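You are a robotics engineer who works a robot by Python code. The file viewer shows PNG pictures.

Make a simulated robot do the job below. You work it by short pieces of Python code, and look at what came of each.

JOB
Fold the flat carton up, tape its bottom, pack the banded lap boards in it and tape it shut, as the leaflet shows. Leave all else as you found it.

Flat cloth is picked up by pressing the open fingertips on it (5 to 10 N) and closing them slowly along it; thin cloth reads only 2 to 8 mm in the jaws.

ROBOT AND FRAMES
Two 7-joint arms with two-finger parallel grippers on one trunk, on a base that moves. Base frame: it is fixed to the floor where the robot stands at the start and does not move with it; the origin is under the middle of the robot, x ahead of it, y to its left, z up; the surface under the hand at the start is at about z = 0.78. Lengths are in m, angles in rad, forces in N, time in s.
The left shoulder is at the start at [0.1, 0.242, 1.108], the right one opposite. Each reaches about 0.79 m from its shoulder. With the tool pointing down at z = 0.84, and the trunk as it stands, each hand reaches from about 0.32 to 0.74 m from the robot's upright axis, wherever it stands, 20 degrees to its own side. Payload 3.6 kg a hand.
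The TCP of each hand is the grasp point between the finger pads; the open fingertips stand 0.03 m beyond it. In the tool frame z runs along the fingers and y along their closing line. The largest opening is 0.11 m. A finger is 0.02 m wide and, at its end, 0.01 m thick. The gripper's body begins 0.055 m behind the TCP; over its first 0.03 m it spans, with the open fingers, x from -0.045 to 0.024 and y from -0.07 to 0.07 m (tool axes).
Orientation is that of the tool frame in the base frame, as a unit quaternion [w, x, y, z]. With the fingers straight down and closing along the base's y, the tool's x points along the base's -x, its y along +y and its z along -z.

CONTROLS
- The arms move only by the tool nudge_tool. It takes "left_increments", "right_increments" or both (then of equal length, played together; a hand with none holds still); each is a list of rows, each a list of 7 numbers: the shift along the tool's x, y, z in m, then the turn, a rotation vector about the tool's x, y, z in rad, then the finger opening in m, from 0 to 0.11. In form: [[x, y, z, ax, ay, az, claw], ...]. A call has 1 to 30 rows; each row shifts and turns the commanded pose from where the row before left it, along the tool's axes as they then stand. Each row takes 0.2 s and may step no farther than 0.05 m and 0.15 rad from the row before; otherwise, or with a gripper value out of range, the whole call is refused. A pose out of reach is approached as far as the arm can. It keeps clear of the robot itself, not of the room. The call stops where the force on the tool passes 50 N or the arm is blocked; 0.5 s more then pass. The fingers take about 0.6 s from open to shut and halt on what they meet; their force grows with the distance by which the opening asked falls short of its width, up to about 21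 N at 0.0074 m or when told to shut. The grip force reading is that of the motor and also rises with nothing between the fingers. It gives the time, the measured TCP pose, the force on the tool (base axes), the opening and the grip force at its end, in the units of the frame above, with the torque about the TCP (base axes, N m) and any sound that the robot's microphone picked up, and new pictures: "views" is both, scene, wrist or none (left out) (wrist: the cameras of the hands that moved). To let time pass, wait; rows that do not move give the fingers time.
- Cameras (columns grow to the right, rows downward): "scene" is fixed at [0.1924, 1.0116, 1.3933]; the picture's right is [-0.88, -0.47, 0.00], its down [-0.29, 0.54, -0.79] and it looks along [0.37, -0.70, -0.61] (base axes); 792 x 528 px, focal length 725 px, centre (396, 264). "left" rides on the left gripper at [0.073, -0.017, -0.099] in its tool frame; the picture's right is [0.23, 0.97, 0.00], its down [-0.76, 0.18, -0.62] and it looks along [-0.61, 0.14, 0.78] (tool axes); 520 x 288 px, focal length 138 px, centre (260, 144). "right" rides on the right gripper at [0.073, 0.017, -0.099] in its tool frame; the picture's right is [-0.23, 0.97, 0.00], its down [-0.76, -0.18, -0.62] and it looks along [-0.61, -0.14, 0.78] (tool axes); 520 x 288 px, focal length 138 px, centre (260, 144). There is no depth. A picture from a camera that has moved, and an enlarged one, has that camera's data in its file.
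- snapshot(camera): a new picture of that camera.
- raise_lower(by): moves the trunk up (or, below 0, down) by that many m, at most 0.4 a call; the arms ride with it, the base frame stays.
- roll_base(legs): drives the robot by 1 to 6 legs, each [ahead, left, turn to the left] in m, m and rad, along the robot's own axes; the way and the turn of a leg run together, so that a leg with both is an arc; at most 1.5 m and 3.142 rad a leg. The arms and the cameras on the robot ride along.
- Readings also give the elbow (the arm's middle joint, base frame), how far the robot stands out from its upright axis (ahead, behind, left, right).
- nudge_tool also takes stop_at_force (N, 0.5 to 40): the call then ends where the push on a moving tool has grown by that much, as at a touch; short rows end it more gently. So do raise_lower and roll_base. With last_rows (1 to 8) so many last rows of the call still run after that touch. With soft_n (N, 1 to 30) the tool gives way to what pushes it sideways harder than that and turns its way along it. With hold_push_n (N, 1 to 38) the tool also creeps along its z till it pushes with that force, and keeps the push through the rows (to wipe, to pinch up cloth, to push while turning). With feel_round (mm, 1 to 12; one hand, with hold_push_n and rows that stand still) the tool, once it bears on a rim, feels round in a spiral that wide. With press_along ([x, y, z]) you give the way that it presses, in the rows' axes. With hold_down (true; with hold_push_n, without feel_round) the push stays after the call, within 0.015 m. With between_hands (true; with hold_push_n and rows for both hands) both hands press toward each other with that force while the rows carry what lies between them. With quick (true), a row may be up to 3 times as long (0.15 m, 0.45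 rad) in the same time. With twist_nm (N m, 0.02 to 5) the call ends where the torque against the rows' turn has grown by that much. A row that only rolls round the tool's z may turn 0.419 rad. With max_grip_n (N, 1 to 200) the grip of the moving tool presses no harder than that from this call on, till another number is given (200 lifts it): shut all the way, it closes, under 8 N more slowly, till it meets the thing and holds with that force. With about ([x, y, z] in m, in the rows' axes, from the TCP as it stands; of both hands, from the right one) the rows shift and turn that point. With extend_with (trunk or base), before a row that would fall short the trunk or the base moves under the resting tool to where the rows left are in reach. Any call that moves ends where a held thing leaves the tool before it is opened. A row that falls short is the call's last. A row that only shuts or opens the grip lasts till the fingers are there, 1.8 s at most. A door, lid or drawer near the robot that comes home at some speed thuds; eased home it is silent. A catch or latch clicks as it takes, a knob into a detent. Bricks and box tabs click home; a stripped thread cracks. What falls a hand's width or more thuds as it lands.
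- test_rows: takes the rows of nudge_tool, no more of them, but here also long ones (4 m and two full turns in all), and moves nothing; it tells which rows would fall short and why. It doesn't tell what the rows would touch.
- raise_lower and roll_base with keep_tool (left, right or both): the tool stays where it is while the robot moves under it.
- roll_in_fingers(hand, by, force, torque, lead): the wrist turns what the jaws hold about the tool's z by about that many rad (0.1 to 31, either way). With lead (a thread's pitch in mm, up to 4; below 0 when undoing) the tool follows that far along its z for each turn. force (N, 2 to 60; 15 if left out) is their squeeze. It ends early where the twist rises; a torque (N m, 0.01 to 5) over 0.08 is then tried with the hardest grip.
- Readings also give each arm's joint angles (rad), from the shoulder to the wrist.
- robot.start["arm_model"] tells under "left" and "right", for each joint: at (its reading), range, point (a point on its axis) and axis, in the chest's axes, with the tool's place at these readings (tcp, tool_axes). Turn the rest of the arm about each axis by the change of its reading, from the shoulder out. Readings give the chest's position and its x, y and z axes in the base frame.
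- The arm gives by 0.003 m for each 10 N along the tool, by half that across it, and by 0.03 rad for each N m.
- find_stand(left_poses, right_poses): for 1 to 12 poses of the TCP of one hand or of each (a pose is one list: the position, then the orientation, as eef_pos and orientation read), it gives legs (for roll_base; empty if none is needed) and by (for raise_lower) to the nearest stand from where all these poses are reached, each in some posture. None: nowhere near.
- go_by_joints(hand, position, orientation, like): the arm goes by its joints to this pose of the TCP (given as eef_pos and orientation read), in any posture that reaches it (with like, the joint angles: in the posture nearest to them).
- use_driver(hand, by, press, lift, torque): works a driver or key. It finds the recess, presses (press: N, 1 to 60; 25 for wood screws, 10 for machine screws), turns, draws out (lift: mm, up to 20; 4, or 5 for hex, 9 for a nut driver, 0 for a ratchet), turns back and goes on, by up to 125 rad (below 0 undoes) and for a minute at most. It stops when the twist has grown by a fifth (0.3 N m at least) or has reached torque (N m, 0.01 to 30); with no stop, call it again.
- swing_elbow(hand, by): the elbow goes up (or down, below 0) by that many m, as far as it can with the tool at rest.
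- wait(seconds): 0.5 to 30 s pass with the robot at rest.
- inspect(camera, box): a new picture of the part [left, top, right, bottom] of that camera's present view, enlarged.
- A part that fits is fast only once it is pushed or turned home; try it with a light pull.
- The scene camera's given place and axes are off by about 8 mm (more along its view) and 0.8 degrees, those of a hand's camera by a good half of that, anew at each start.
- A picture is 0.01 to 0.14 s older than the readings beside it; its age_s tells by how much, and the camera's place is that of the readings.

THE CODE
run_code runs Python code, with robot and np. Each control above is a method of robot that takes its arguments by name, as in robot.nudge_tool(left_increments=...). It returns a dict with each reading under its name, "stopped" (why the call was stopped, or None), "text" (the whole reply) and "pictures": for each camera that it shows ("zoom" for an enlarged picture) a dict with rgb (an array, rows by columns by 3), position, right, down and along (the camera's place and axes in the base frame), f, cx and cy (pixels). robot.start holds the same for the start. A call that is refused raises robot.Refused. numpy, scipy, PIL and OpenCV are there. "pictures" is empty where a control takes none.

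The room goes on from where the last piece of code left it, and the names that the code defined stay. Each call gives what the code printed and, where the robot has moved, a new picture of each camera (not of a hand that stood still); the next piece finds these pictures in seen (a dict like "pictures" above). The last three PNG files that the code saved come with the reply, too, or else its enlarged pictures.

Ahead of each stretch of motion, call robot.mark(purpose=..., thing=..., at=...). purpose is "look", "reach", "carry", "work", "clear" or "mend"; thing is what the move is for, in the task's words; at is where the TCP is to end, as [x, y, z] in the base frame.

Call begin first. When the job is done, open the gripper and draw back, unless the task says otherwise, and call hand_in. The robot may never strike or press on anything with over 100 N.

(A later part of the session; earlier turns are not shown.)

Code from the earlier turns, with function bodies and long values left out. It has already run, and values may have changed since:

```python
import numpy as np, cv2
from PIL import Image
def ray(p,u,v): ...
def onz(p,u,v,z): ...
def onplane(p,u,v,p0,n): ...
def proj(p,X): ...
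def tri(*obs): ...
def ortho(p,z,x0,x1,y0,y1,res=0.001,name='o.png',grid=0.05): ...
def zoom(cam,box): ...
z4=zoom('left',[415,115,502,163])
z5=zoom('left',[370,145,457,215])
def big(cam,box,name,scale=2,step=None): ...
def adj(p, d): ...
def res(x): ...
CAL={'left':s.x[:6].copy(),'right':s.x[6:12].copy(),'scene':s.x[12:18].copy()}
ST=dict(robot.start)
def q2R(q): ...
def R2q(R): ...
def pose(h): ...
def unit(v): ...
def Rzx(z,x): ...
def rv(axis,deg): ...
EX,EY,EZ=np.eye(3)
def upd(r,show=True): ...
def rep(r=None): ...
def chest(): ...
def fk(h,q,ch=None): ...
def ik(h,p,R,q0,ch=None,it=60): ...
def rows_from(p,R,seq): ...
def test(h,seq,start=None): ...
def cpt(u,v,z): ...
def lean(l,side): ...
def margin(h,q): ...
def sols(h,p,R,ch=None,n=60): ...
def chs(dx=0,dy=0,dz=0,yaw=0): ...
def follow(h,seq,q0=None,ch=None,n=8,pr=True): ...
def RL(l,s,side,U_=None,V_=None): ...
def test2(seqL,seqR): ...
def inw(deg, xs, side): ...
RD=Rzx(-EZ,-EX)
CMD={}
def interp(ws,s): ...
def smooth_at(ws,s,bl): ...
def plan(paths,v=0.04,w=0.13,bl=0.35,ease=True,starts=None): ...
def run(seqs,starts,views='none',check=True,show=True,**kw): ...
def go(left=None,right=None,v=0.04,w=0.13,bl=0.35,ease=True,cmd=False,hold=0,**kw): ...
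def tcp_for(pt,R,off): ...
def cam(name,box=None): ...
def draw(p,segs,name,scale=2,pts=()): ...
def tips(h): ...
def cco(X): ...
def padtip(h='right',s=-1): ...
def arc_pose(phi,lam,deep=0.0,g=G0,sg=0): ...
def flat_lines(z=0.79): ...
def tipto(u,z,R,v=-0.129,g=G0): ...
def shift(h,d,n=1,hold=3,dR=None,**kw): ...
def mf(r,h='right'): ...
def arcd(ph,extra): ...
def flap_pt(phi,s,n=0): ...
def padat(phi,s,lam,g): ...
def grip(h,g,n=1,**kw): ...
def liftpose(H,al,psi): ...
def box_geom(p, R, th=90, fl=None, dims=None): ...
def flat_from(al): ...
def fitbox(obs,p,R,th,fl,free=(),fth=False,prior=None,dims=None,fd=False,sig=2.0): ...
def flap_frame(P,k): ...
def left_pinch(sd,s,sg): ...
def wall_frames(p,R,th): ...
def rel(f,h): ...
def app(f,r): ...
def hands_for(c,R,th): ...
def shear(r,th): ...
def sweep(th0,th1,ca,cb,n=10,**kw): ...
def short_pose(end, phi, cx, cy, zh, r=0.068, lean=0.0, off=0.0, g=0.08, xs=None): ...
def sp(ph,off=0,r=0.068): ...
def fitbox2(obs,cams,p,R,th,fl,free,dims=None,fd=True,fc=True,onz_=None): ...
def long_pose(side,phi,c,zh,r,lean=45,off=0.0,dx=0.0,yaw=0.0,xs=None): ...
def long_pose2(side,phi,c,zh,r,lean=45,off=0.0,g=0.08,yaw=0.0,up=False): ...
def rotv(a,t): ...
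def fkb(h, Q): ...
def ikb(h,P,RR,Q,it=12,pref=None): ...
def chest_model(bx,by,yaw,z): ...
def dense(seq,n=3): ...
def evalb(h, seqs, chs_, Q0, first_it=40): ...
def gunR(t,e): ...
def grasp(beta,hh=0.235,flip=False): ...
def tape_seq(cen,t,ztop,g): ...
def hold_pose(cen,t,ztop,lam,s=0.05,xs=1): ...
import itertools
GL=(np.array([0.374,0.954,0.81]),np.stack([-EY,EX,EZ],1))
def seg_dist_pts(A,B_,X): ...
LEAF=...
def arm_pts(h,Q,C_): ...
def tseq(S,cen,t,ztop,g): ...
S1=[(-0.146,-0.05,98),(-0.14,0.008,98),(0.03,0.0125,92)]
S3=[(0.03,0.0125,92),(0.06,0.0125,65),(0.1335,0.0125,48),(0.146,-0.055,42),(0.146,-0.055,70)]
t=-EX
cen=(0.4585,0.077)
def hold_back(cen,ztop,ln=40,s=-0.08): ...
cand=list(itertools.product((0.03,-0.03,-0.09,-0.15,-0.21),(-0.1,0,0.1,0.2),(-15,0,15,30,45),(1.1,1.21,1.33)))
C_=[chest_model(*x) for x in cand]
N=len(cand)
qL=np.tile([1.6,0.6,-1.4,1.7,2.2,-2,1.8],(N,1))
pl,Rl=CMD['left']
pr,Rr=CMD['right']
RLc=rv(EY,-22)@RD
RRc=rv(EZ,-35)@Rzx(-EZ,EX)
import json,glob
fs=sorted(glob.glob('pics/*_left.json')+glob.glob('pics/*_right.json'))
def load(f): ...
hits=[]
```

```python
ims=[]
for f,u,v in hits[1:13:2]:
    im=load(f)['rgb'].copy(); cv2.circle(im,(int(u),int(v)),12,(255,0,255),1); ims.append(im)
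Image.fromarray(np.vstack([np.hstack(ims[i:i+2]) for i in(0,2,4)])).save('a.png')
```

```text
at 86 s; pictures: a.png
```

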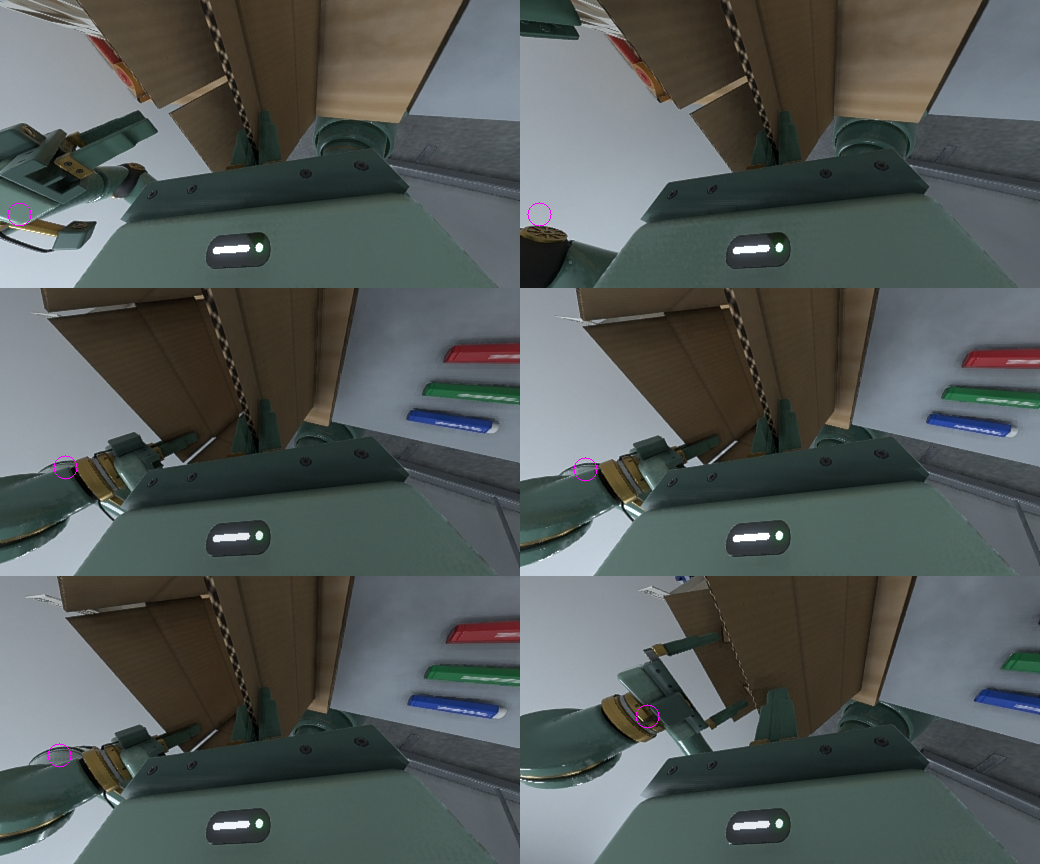

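```python
cand=list(itertools.product((0.02,),(0.58,0.61,0.64),(45,52,60),(1.15,1.21))); C_=[chest_model(*x) for x in cand]; N=len(cand)
G=app(GL,grasp(10,0.19,True)); sq=[(G[0]+[0,0,0.12],G[1]),G]
m,e,b,QQ=evalb('right',[sq]*N,C_,np.tile(ST['right_joint angles'],(N,1))); W=arm_pts('right',QQ[:,-1],C_)
cl=np.minimum(seg_dist_pts(W[:,3],W[:,5],LEAF),seg_dist_pts(W[:,1],W[:,3],LEAF))
for i in range(N):
    a=np.radians(cand[i][2]); print(cand[i],'e %.3f m %.2f cl %.2f'%(e[i],m[i],cl[i]),'left elbow y %.3f'%(cand[i][1]+0.297*np.sin(a)+0.425*np.cos(a)),QQ[i,-1].round(1),W[i,3].round(2))
def base(): return np.array(ST['robot x, y, heading'],float)
def leg(a,b):
    th=b[2]-a[2]; d=rv(EZ,-np.degrees(a[2]))[:2,:2]@(np.array(b[:2])-a[:2])
    if abs(th)>1e-6: d=np.linalg.solve(np.array([[np.sin(th),-(1-np.cos(th))],[1-np.cos(th),np.sin(th)]])/th,d)
    return [float(d[0]),float(d[1]),float(th)]
def drive(*tg,keep=None,**kw):
    ps=[base()]+[np.array([x,y,np.radians(a)]) for x,y,a in tg]
    if keep: kw['keep_tool']=keep
    r=upd(robot.roll_base(legs=[leg(a,b) for a,b in zip(ps[:-1],ps[1:])],**kw)); print('base',base()[:2],np.degrees(base()[2]).round(1))
    for h in('left','right'):
        if keep not in(h,'both'): CMD[h]=pose(h)
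    return r
```

```text
(0.02, 0.58, 45, 1.15) e 0.000 m 0.61 cl 0.11 left elbow y 1.091 [ 1.5  0.2 -1.5  0.7 -2.1  1.7  0.7] [0.49 0.66 1.06]
(0.02, 0.58, 45, 1.21) e 0.026 m 0.00 cl 0.15 left elbow y 1.091 [ 1.3 -0.1 -1.4  0.  -2.   1.5  0.4] [0.39 0.71 1.11]
(0.02, 0.58, 52, 1.15) e 0.000 m 0.72 cl 0.09 left elbow y 1.076 [ 1.4  0.5 -1.4  1.  -2.1  1.7  0.9] [0.53 0.64 1.06]
(0.02, 0.58, 52, 1.21) e 0.000 m 0.49 cl 0.12 left elbow y 1.076 [ 1.3  0.3 -1.4  0.5 -2.1  1.6  0.7] [0.47 0.68 1.09]
(0.02, 0.58, 60, 1.15) e 0.000 m 0.74 cl 0.08 left elbow y 1.050 [ 1.4  0.8 -1.4  1.2 -2.1  1.7  1. ] [0.56 0.64 1.06]
(0.02, 0.58, 60, 1.21) e 0.000 m 0.76 cl 0.10 left elbow y 1.050 [ 1.2  0.6 -1.4  0.9 -2.1  1.5  0.9] [0.52 0.66 1.09]
(0.02, 0.61, 45, 1.15) e 0.000 m 0.71 cl 0.10 left elbow y 1.121 [ 1.4  0.4 -1.5  0.9 -2.1  1.7  0.8] [0.51 0.65 1.06]
(0.02, 0.61, 45, 1.21) e 0.000 m 0.32 cl 0.13 left elbow y 1.121 [ 1.3  0.1 -1.5  0.4 -2.1  1.6  0.6] [0.44 0.69 1.1 ]
(0.02, 0.61, 52, 1.15) e 0.000 m 0.72 cl 0.08 left elbow y 1.106 [ 1.4  0.6 -1.4  1.2 -2.1  1.7  0.9] [0.54 0.64 1.06]
(0.02, 0.61, 52, 1.21) e 0.000 m 0.75 cl 0.11 left elbow y 1.106 [ 1.3  0.4 -1.5  0.8 -2.1  1.6  0.8] [0.5  0.66 1.09]
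(0.02, 0.61, 60, 1.15) e 0.000 m 0.75 cl 0.07 left elbow y 1.080 [ 1.4  0.9 -1.4  1.4 -2.1  1.6  1. ] [0.57 0.64 1.06]
(0.02, 0.61, 60, 1.21) e 0.000 m 0.76 cl 0.09 left elbow y 1.080 [ 1.2  0.7 -1.4  1.1 -2.1  1.5  0.9] [0.53 0.65 1.09]
(0.02, 0.64, 45, 1.15) e 0.000 m 0.70 cl 0.09 left elbow y 1.151 [ 1.4  0.5 -1.5  1.1 -2.2  1.7  0.9] [0.53 0.64 1.05]
(0.02, 0.64, 45, 1.21) e 0.000 m 0.71 cl 0.11 left elbow y 1.151 [ 1.3  0.3 -1.5  0.8 -2.1  1.6  0.7] [0.48 0.67 1.09]
(0.02, 0.64, 52, 1.15) e 0.000 m 0.71 cl 0.08 left elbow y 1.136 [ 1.4  0.7 -1.4  1.3 -2.1  1.7  1. ] [0.55 0.64 1.06]
(0.02, 0.64, 52, 1.21) e 0.000 m 0.75 cl 0.10 left elbow y 1.136 [ 1.3  0.6 -1.5  1.  -2.1  1.6  0.9] [0.52 0.66 1.09]
(0.02, 0.64, 60, 1.15) e 0.000 m 0.76 cl 0.06 left elbow y 1.110 [ 1.3  1.  -1.4  1.5 -2.1  1.6  1.1] [0.57 0.64 1.07]
(0.02, 0.64, 60, 1.21) e 0.000 m 0.77 cl 0.09 left elbow y 1.110 [ 1.2  0.8 -1.4  1.2 -2.1  1.5  1. ] [0.55 0.65 1.1 ]
at 86 s; pictures: none, as the robot has not moved
```

```python
robot.mark(purpose='reach',thing='tape gun',at=[0.56,0.917,0.81])
r=drive((0.0,0.26,10),(0.015,0.595,49))
print(ST['left_elbow'],ST['right_elbow'],ST['stands out'])
```

```text
t 94.3 stopped: stopped in leg 2: the robot was blocked (the scanner: something stands in an arm's way); the commanded pose is now the measured one
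  left [0.171  0.9487 1.1607] z [ 0.256  0.265 -0.929] x [-0.642 -0.672 -0.369] F [0.4, -0.5, -0.5] T [-0.01, 0.04, 0.04] gap 0.0697 0.0 q [ 2.07  0.73 -1.44  2.35  2.34 -2.04  2.31]
  right [0.353  0.7789 1.1393] z [-0.002 -0.    -1.   ] x [ 0.979  0.205 -0.002] F [-0.7, -0.2, -0.5] T [-0.02, 0.0, -0.02] gap 0.0694 0.3 q [ 1.85  0.58 -1.34  2.09 -2.08  2.22  1.36]
  * stops so far 1
  * stopped in leg 2 the robot was blocked (the scanner: something stands in an arm's way); the commanded pose is now the measured one
base [0.0195 0.5842] 46.7
[-0.0901, 1.0928, 1.3105] [0.5312, 0.5609, 1.2624] [0.445, 0.313, 0.492, 0.456]
at 94 s; pictures: scene, right, left
```

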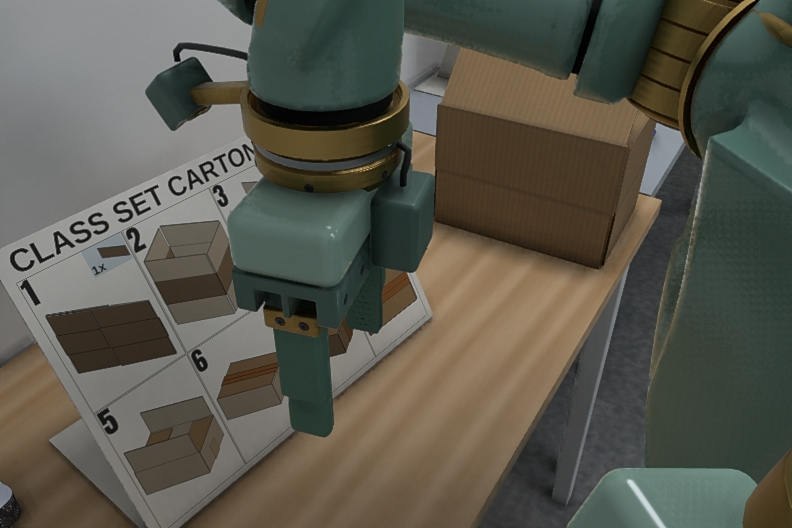

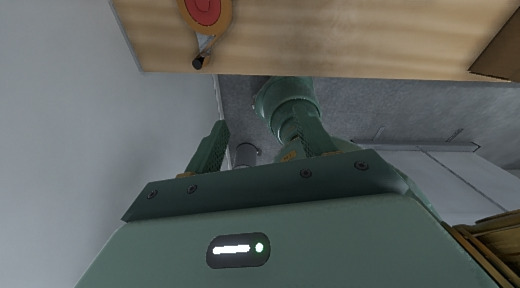

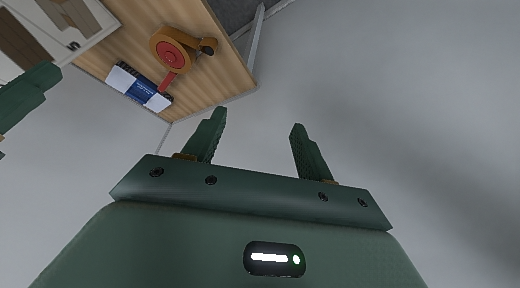

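```python
print(r['text'][:600])
g1=draw(cam('left',[135,15,235,85]),[],'a.png')
g2=draw(cam('right',[160,0,260,80]),[],'b.png')
g3=draw(cam('left',[95,50,195,125]),[],'c.png')
```

```text
time_s: 94.3
left_eef_pos: [0.171, 0.9487, 1.1607]
left_orientation: [0.173, -0.386, 0.903, 0.073]
left_force: [0.4, -0.5, -0.5]
left_ft_torque: [-0.01, 0.04, 0.04]
left_finger_gap: 0.0697
left_finger_force: 0.0
left_joint angles: [2.07, 0.726, -1.445, 2.353, 2.335, -2.035, 2.307]
left_elbow: [-0.0901, 1.0928, 1.3105]
right_eef_pos: [0.353, 0.7789, 1.1393]
right_orientation: [0.0, 0.995, 0.103, -0.001]
right_force: [-0.7, -0.2, -0.5]
right_ft_torque: [-0.02, 0.0, -0.02]
right_finger_gap: 0.0694
right_finger_force: 0.3
right_joint angles: [1.854, 0.583, -1.337, 2.087, -2.084, 2.225, 1.365]
righ
at 94 s; pictures: a.png, b.png, c.png
```

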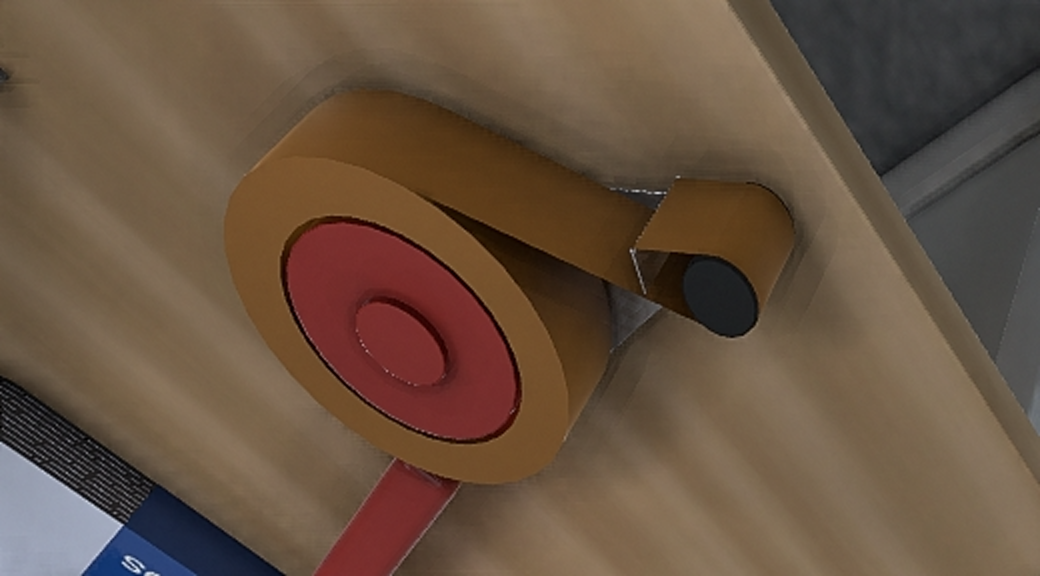

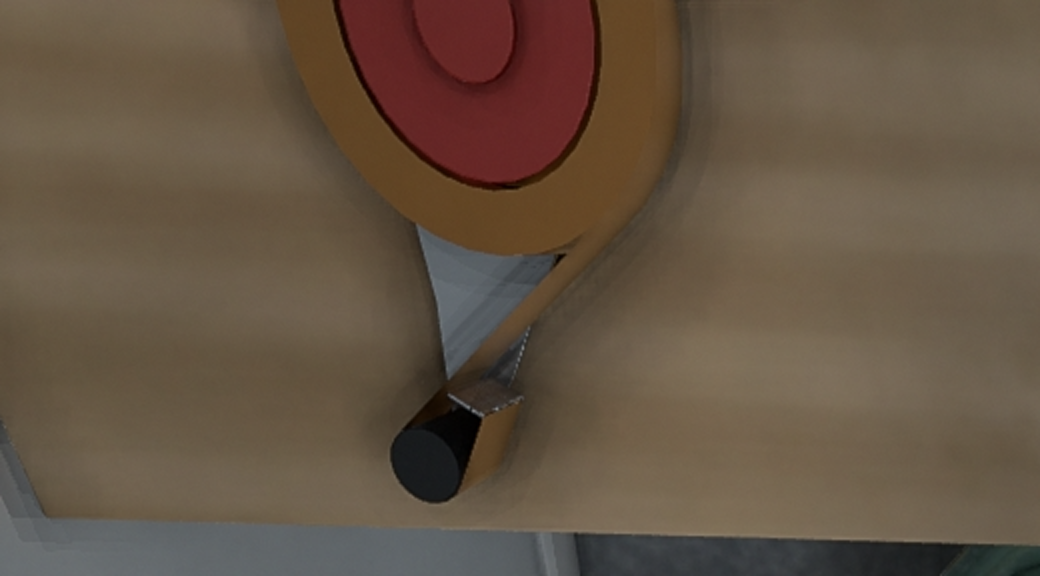

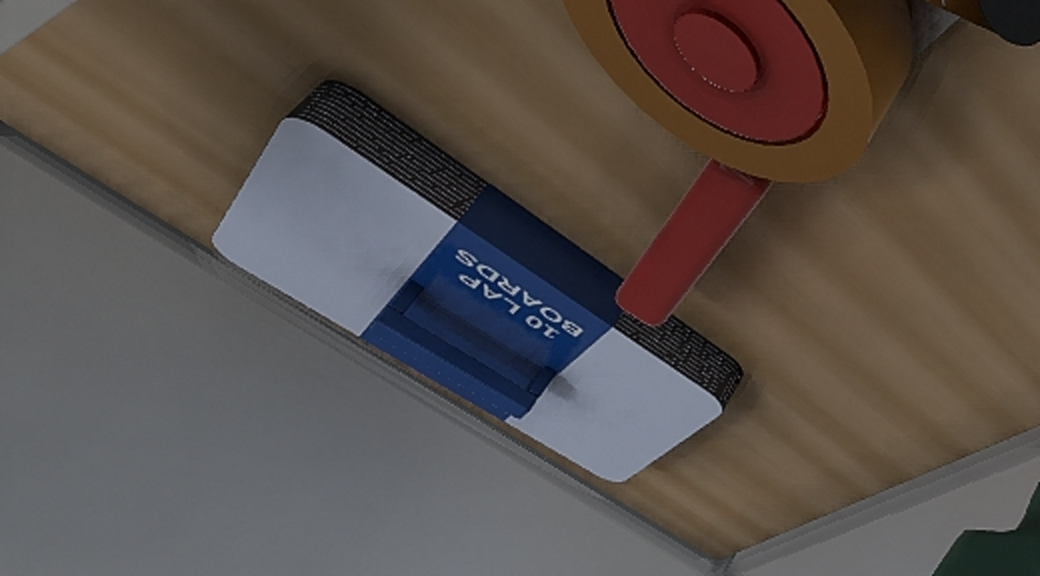

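```python
z4c,z5c=adj(z4,CAL['left']),adj(z5,CAL['left'])
print('roller top',tri((g1,721,296),(g2,427,465),(z4c,444,170)))
print('blade top',tri((g1,633,249),(g2,484,416),(z4c,349,186)))
print('blade bot',tri((g1,679,178),(g2,522,399),(z4c,213,116)))
print('blade root',tri((g1,645,293),(g2,449,396),(z4c,349,205)))
print('hub',tri((g1,400,342),(z5c,316,104)))
print('handle end',tri((g3,637,312),(z5c,142,218)))
print('board corner',tri((g3,722,408),(z5c,160,250)))
gg=cam('left',[100,10,235,125])
a=ortho(gg,0.834,0.33,0.9,0.72,1.1,0.0007,None); b=ortho(gg,0.823,0.33,0.9,0.72,1.1,0.0007,None)
Image.fromarray(np.hstack([a,b])).save('a.png')
ortho(g2,0.834,0.33,0.55,0.8,1.02,0.0003,'b.png',0.02)
g4=draw(cam('left',[120,72,170,112]),[],'c.png')
```

```text
roller top (array([0.3679, 0.9421, 0.8358]), [0.006191889257317943, 0.005058908616780783, 0.0061252141104813996])
blade top (array([0.3826, 0.9183, 0.8347]), [0.006124859810583346, 0.004877508410680536, 0.006101542578205406])
blade bot (array([0.3829, 0.919 , 0.7848]), [0.0063773088357850765, 0.005237513040960611, 0.0065207729798819405])
blade root (array([0.3894, 0.9284, 0.8357]), [0.0060929511548777114, 0.005049086242390589, 0.006371370585538096])
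hub (array([0.481 , 0.8997, 0.8343]), [0.003808733314387257, 0.0038087333143871])
handle end (array([0.67  , 0.9528, 0.8094]), [0.0003636546638427946, 0.0003636546638428977])
board corner (array([0.7121, 1.0146, 0.8059]), [0.006050455573900021, 0.006050455573899995])
at 94 s; pictures: a.png, b.png, c.png
```

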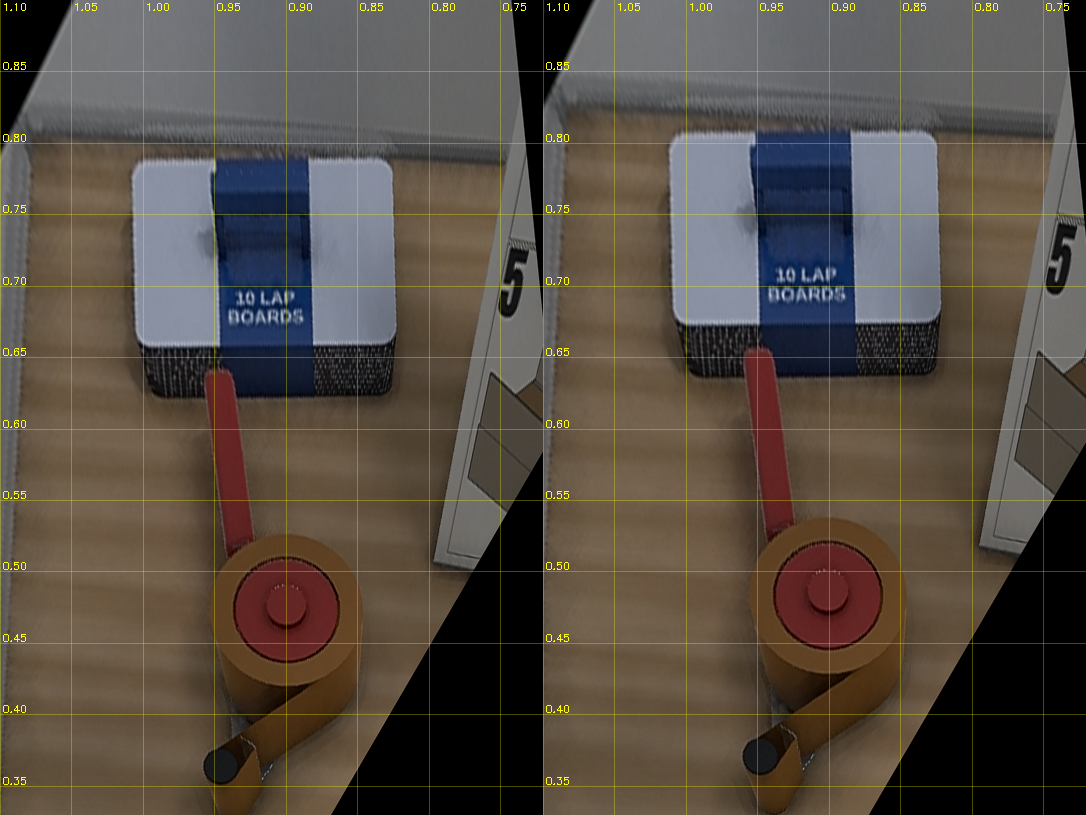

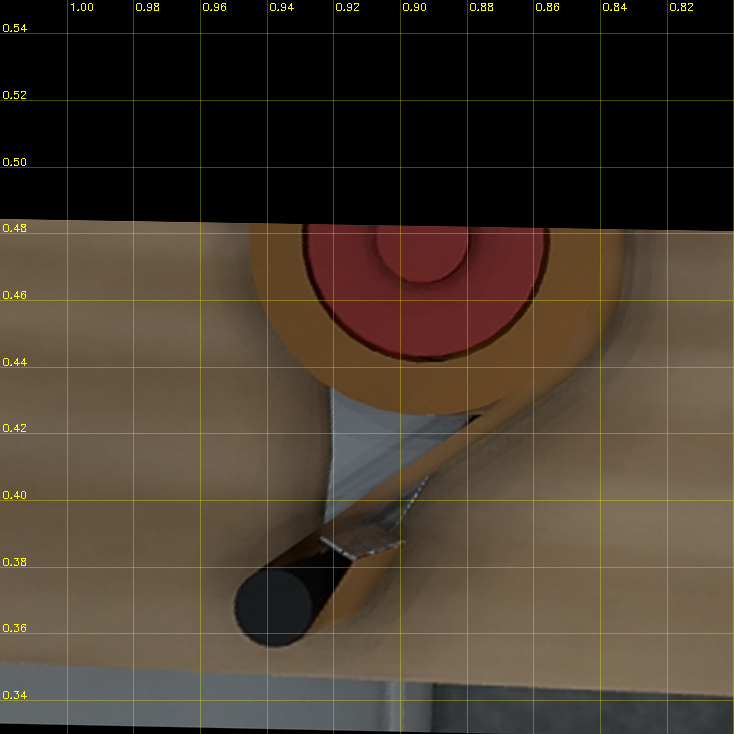

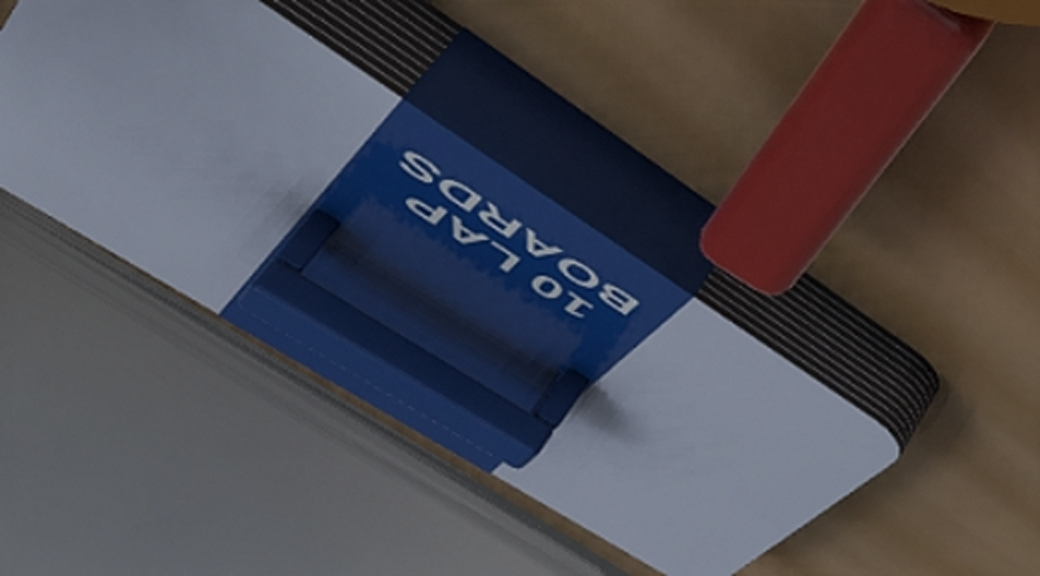

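```python
def gun_lying(x,y,deg):
    a=np.radians(deg); h=np.array([np.cos(a),np.sin(a),0]); return np.array([x,y,0.809]),np.stack([np.cross(h,EZ),h,EZ],1)
def gun_lines(G):
    p,R=G; segs=[]; th=np.linspace(0,2*np.pi,25)
    for (k,h,r) in((0,0,0.0118),(0.058,0.1045,0.052)):
        for o in(0.025,-0.025): segs.append([p+R@np.array([k+r*np.cos(a),h+r*np.sin(a),o]) for a in th])
    segs.append([p+R@np.array(x) for x in([0.0257,0.0113,0.025],[0.0257,0.0113,-0.025])])
    for o in(0.015,-0.015): segs.append([p+R@np.array(x) for x in([0.022,0.155,o],[0.022,0.288,o],[0.042,0.288,o],[0.042,0.155,o])])
    return segs
GL=gun_lying(0.367,0.942,7.3)
def grasp(beta,hh=0.18,flip=True,oo=0.007):
    b=np.radians(beta); return np.array([0.032,hh,oo]),Rzx([0,-np.sin(b),-np.cos(b)],np.array([0,-np.cos(b),np.sin(b)])*(-1 if flip else 1))
G=app(GL,grasp(10)); print(G[0])
pre=(G[0]-G[1][:,2]*0.075,G[1],0.055)
test('right',[(np.array([0.47,0.89,1.03]),G[1],0.06),pre,(G[0],G[1],0.055)])
r=go(right=[(np.array([0.48,0.895,1.03]),G[1],0.06),pre],cmd=True,v=0.035,hold=1); print(ST['right_elbow'])
g5=draw(cam('right',[150,30,370,170]),gun_lines(GL)+tips('right'),'a.png')
g6=draw(cam('left',[100,10,235,125]),gun_lines(GL)+tips('right'),'b.png')
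```

```text
[0.5496 0.9331 0.816 ]
right right hand would fall short: row 2, 3 (row 2: the arm is stretched; short by 0.006 m and 0.0 rad; the last pose is in reach with the trunk moved by -0.1 m; with extend_with the robot looks for a place from which the rows are in reach)
NOT RUN (from row 0): right hand would fall short: row 12 (row 12: the arm is stretched; short by 0.004 m and 0.0 rad; the last pose is in reach with the trunk moved by -0.1 m; with extend_with the robot looks for a place from which the rows are in reach)
[0.5312, 0.5609, 1.2624]
at 94 s; pictures: scene, a.png, b.png
```

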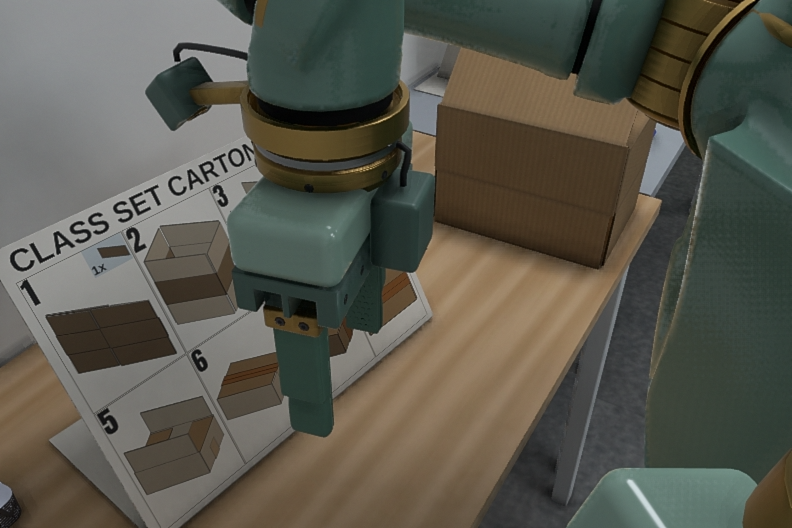

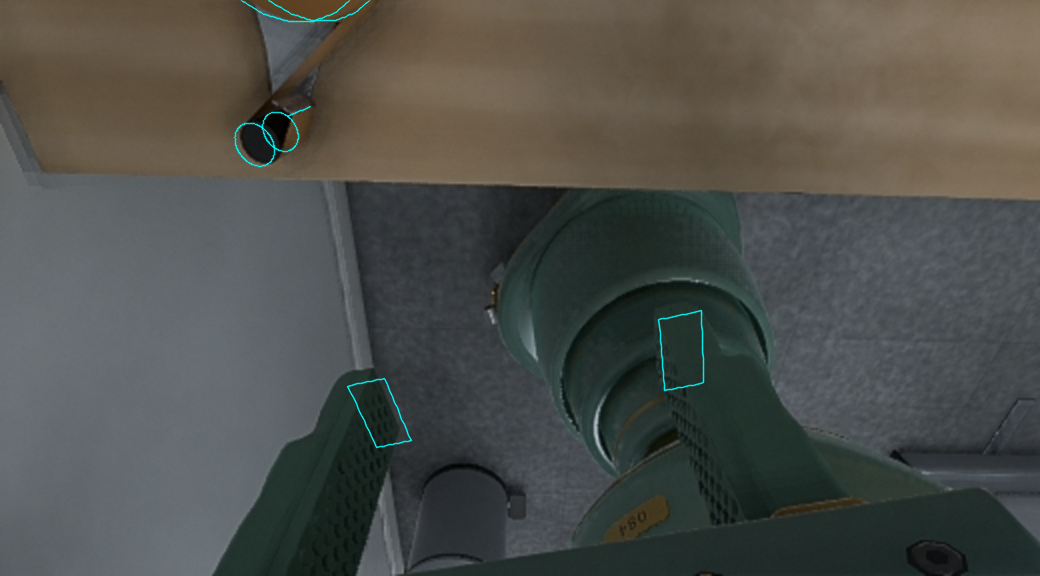

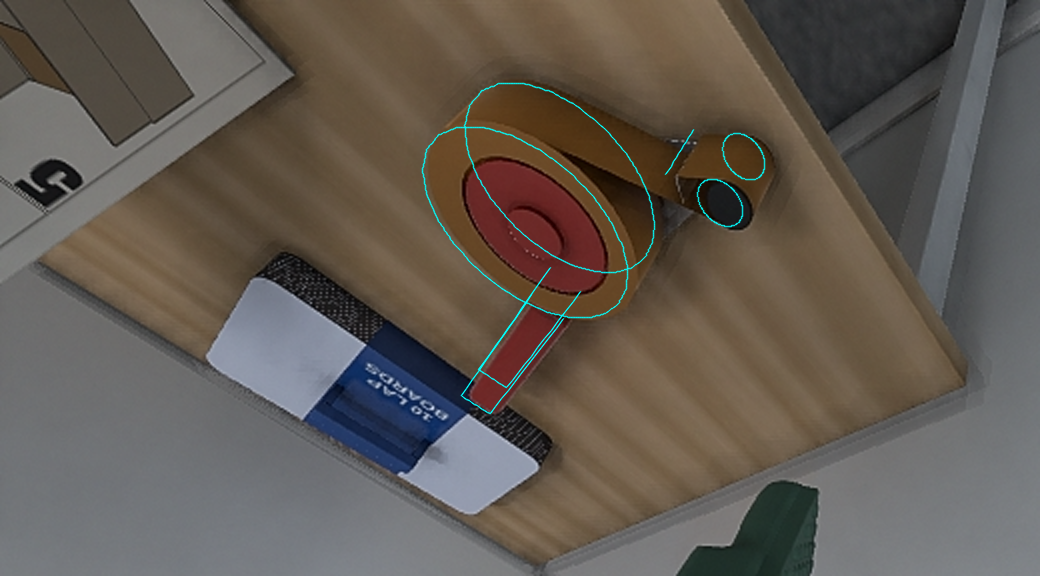

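```python
for be in(0,3,5):
    G=app(GL,grasp(be,0.178)); pre=(G[0]-G[1][:,2]*0.075,G[1],0.055)
    test('right',[(np.array([0.47,0.89,1.03]),G[1],0.06),pre,(G[0]+[0,0.004,0],G[1],0.055)])
```

```text
right every row is in reach
right right hand would fall short: row 3 (row 3: the arm is stretched; short by 0.01 m and 0.0 rad; the last pose is in reach with the trunk moved by -0.1 m; with extend_with the robot looks for a place from which the rows are in reach)
right right hand would fall short: row 3 (row 3: the arm is stretched; short by 0.025 m and 0.0 rad; the last pose is in reach with the trunk moved by -0.1 m; with extend_with the robot looks for a place from which the rows are in reach)
at 94 s; pictures: scene
```

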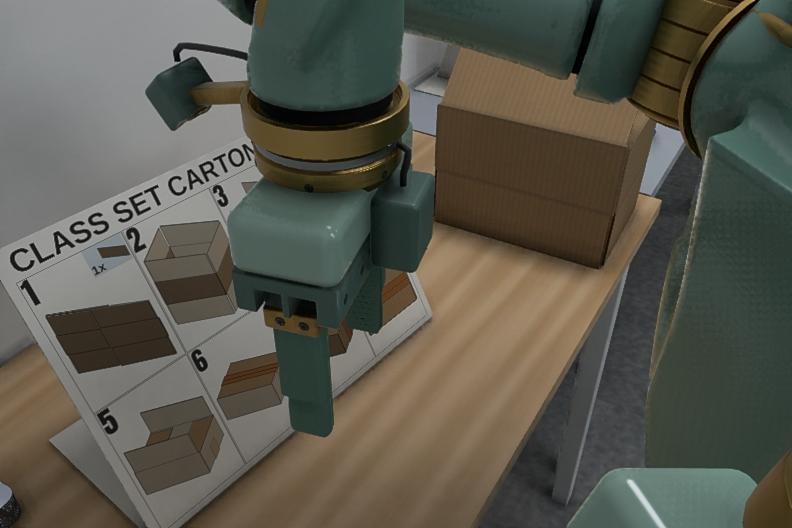

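```python
r=upd(robot.roll_base(legs=[[0,0,np.radians(9)]])); print(base(),ST['left_elbow']); CMD={h:pose(h) for h in('left','right')}
G=app(GL,grasp(6,0.178)); pre=(G[0]-G[1][:,2]*0.075,G[1],0.055)
t_=test('right',[(np.array([0.47,0.89,1.03]),G[1],0.06),pre,(G[0]+[0,0.004,0],G[1],0.055)])
if 'every row' in t_['text']:
    r=go(right=[(np.array([0.47,0.895,1.03]),G[1],0.06),pre],cmd=True,v=0.035,hold=1); print(ST['right_elbow'])
    g5=draw(cam('right',[150,30,370,170]),gun_lines(GL)+tips('right'),'a.png')
    g6=draw(cam('left',[70,10,235,135]),gun_lines(GL)+tips('right'),'b.png')
```

```text
t 95.2 stopped: None
  left [0.1123 0.9686 1.1607] z [ 0.211  0.302 -0.929] x [-0.525 -0.767 -0.369] F [0.1, 0.5, 1.4] T [-0.01, -0.05, 0.01] gap 0.0697 0.1 q [ 2.07  0.73 -1.44  2.35  2.34 -2.04  2.31]
  right [0.317  0.8295 1.1402] z [ 0.    -0.002 -1.   ] x [ 0.934  0.358 -0.   ] F [0.2, -0.3, -0.9] T [-0.04, 0.01, 0.0] gap 0.0694 0.0 q [ 1.86  0.58 -1.34  2.09 -2.08  2.22  1.36]
  * stops so far 1
[0.0204 0.5812 0.969 ] [-0.1677, 1.0725, 1.3059]
right every row is in reach
t 98.6 stopped: None
  left [0.112  0.9686 1.1607] z [ 0.212  0.302 -0.929] x [-0.526 -0.766 -0.369] F [0.3, 0.3, -0.4] T [0.02, 0.03, 0.01] gap 0.0697 0.0 q [ 2.07  0.73 -1.44  2.35  2.34 -2.04  2.31]
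  right [0.5573 0.9337 0.8894] z [-0.103 -0.013 -0.995] x [ 0.987  0.125 -0.104] F [0.0, 0.4, -0.6] T [0.0, -0.03, 0.02] gap 0.0557 0.1 q [ 1.42  0.51 -1.5   0.99 -2.14  1.69  0.8 ]
  * right joints allow a turn about the tool's z of [2.443, -3.84]
  * stops so far 1
   err right [ 1.9 -0.2 -1.2] mm [ 0.  -0.  -0.1] deg; rows 13
[0.515, 0.655, 1.1379]
at 99 s; pictures: scene, right, left, a.png, b.png
```

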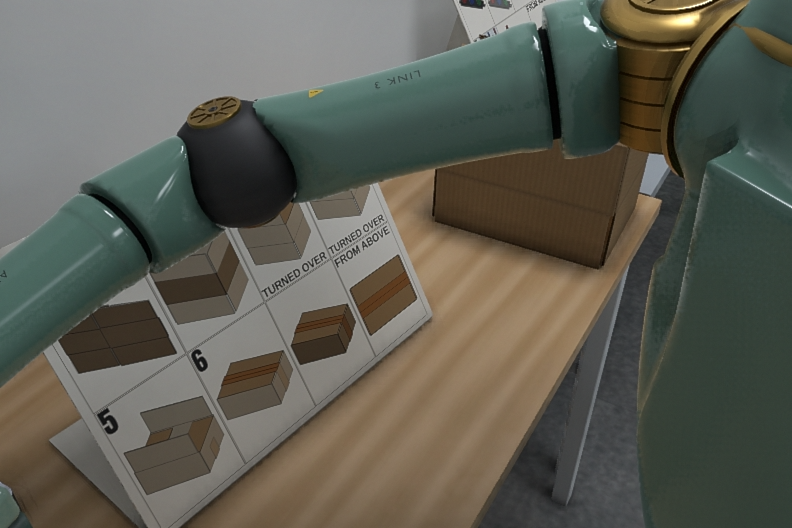

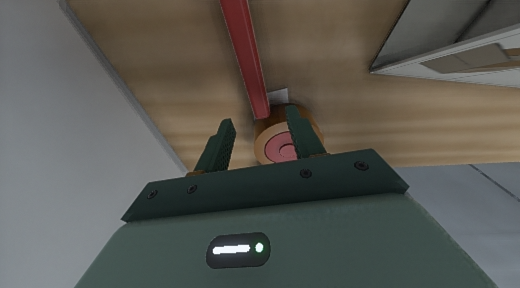

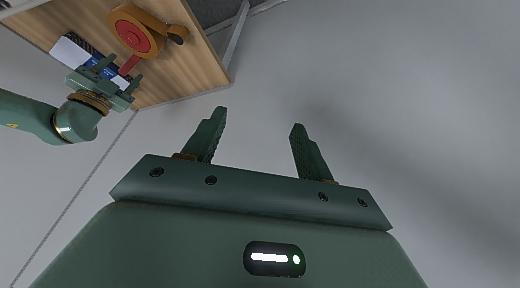

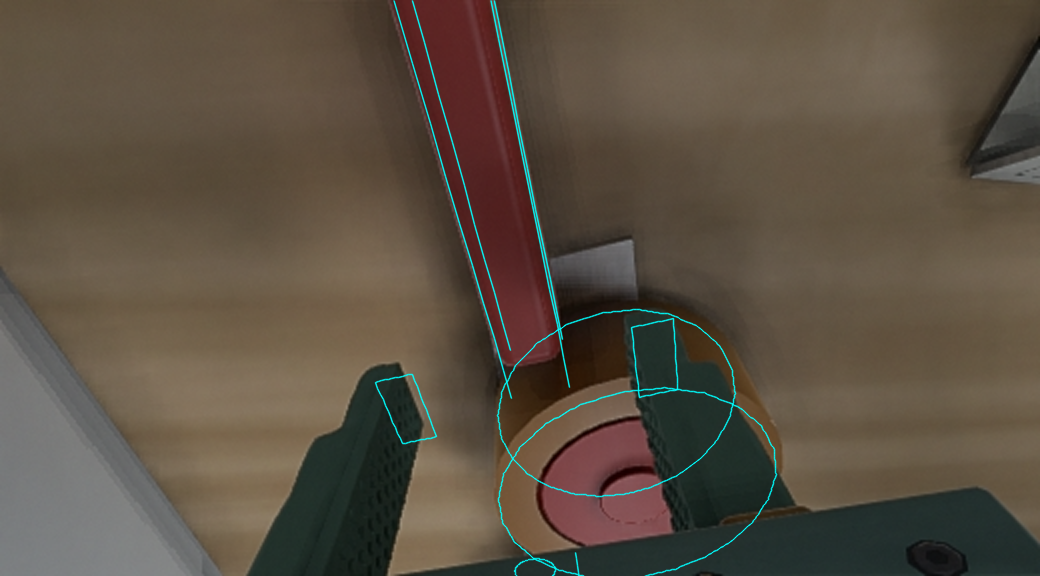

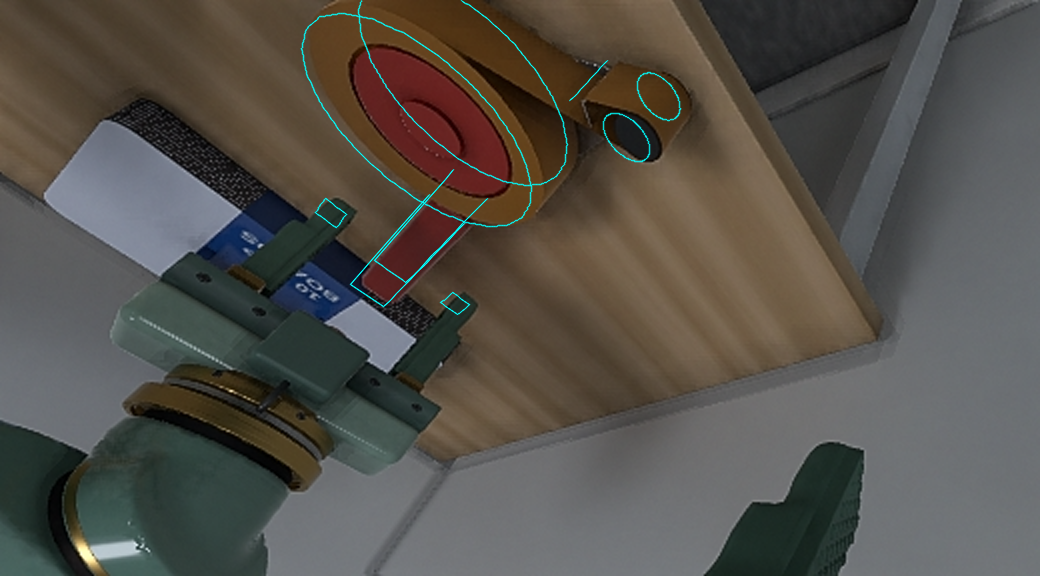

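```python
GR=grasp(6,0.181,True,0.009); G=app(GL,GR)
r=go(right=[(G[0],G[1],0.045)],cmd=True,v=0.02)
if r and not r['stopped']: grip('right',0.0,2)
g5=draw(cam('right',[150,30,370,170]),gun_lines(GL)+tips('right'),'a.png')
```

```text
t 100.2 stopped: None
  left [0.112  0.9686 1.1607] z [ 0.212  0.302 -0.929] x [-0.526 -0.766 -0.369] F [-0.3, -0.6, 0.9] T [0.01, -0.02, 0.0] gap 0.0697 0.0 q [ 2.07  0.73 -1.44  2.35  2.34 -2.04  2.31]
  right [0.5534 0.9329 0.8167] z [-0.101 -0.012 -0.995] x [ 0.987  0.125 -0.102] F [1.1, 0.2, -0.5] T [0.0, 0.0, 0.03] gap 0.0454 0.0 q [ 1.3   0.42 -1.49  0.8  -2.14  1.54  0.77]
  * right joints allow a turn about the tool's z of [2.443, -3.84]
  * stops so far 1
   err right [ 2.8 -0.4 -1.3] mm [ 0.  -0.1 -0.1] deg; rows 5
t 101.2 stopped: None
  left [0.1122 0.9686 1.1607] z [ 0.212  0.302 -0.929] x [-0.526 -0.766 -0.369] F [-0.2, 0.8, 0.4] T [0.03, 0.0, -0.01] gap 0.0697 0.0 q [ 2.07  0.73 -1.44  2.35  2.34 -2.04  2.31]
  right [0.5533 0.9328 0.8171] z [-0.099 -0.014 -0.995] x [ 0.987  0.125 -0.1  ] F [1.0, 0.4, -0.6] T [-0.01, 0.05, 0.06] gap 0.0219 21.4 q [ 1.3   0.42 -1.49  0.81 -2.14  1.54  0.77]
  * left_mean force [0.05, 0.07, -0.11]
  * right_mean force [0.25, 0.01, -0.06]
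  * right joints allow a turn about the tool's z of [2.443, -3.84]
  * stops so far 1
at 101 s; pictures: scene, right, a.png
```

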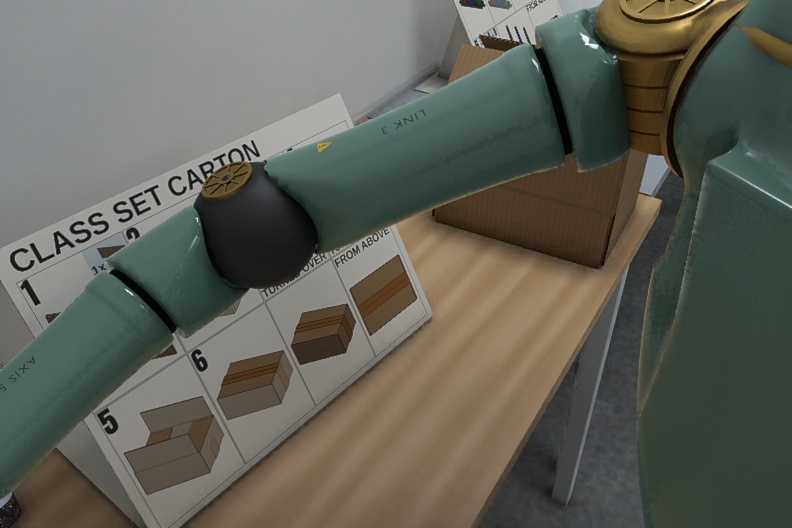

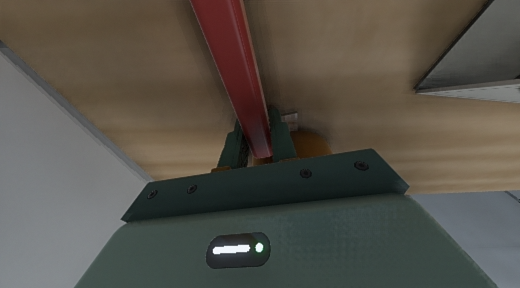

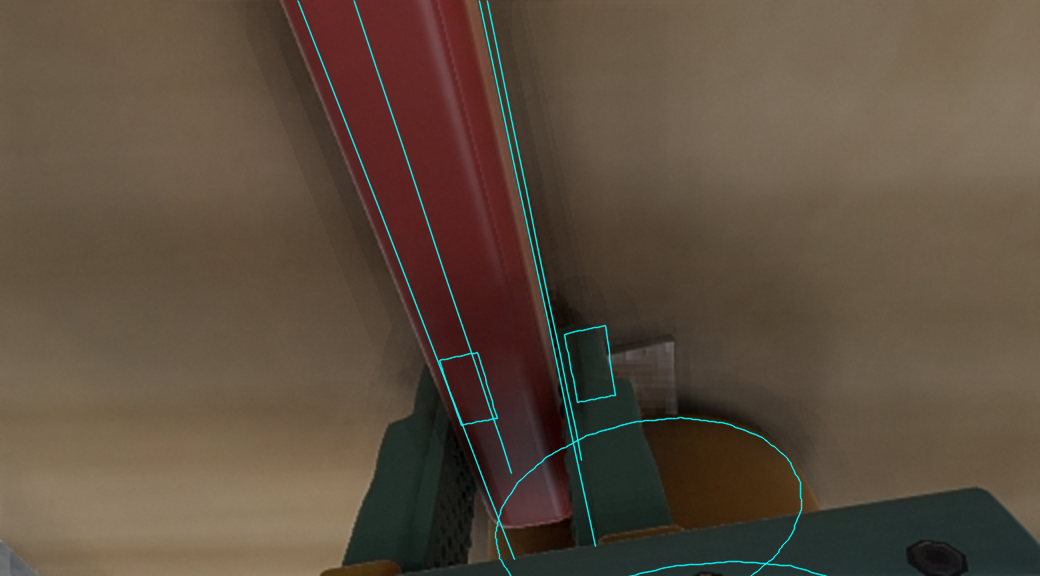

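```python
PICK=dict(pose=pose('right'),base=base().copy(),q=list(ST['right_joint angles']),GL=GL)
GR=rel(GL,pose('right')); print(GR[0])
def gun_now(): 
    p,R=pose('right'); Rg=R@GR[1].T; return p-Rg@GR[0],Rg
CMD['right']=pose('right')
robot.mark(purpose='carry',thing='tape gun',at=[0.66,0.07,1.11])
r=go(right=[(G[0]+[-0.003,0,0.05],G[1],0)],cmd=True,v=0.02,hold=3)
g6=draw(cam('left',[70,0,235,125]),gun_lines(gun_now())+tips('right'),'b.png')
g5=draw(cam('right',[150,30,370,170]),gun_lines(gun_now())+tips('right'),'a.png')
```

```text
[0.0328 0.1836 0.0081]
t 103.3 stopped: None
  left [0.1123 0.9688 1.1607] z [ 0.212  0.302 -0.929] x [-0.526 -0.766 -0.369] F [-0.1, -0.6, -0.6] T [0.01, -0.03, 0.01] gap 0.0697 0.0 q [ 2.07  0.73 -1.44  2.35  2.34 -2.04  2.31]
  right [0.5459 0.9328 0.8679] z [-0.105 -0.009 -0.994] x [ 0.987  0.123 -0.106] F [-0.2, 0.1, -4.7] T [0.1, -0.28, 0.01] gap 0.0219 21.1 q [ 1.38  0.5  -1.5   0.99 -2.14  1.64  0.84]
  * left_mean force [-0.02, -0.05, -0.12]
  * right_mean force [0.11, 0.14, -4.2]
  * right joints allow a turn about the tool's z of [2.269, -3.84]
  * stops so far 1
   err right [-1.7 -0.5 -0.1] mm [ 0.3  0.1 -0.2] deg; rows 7
at 103 s; pictures: scene, right, b.png, a.png
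```

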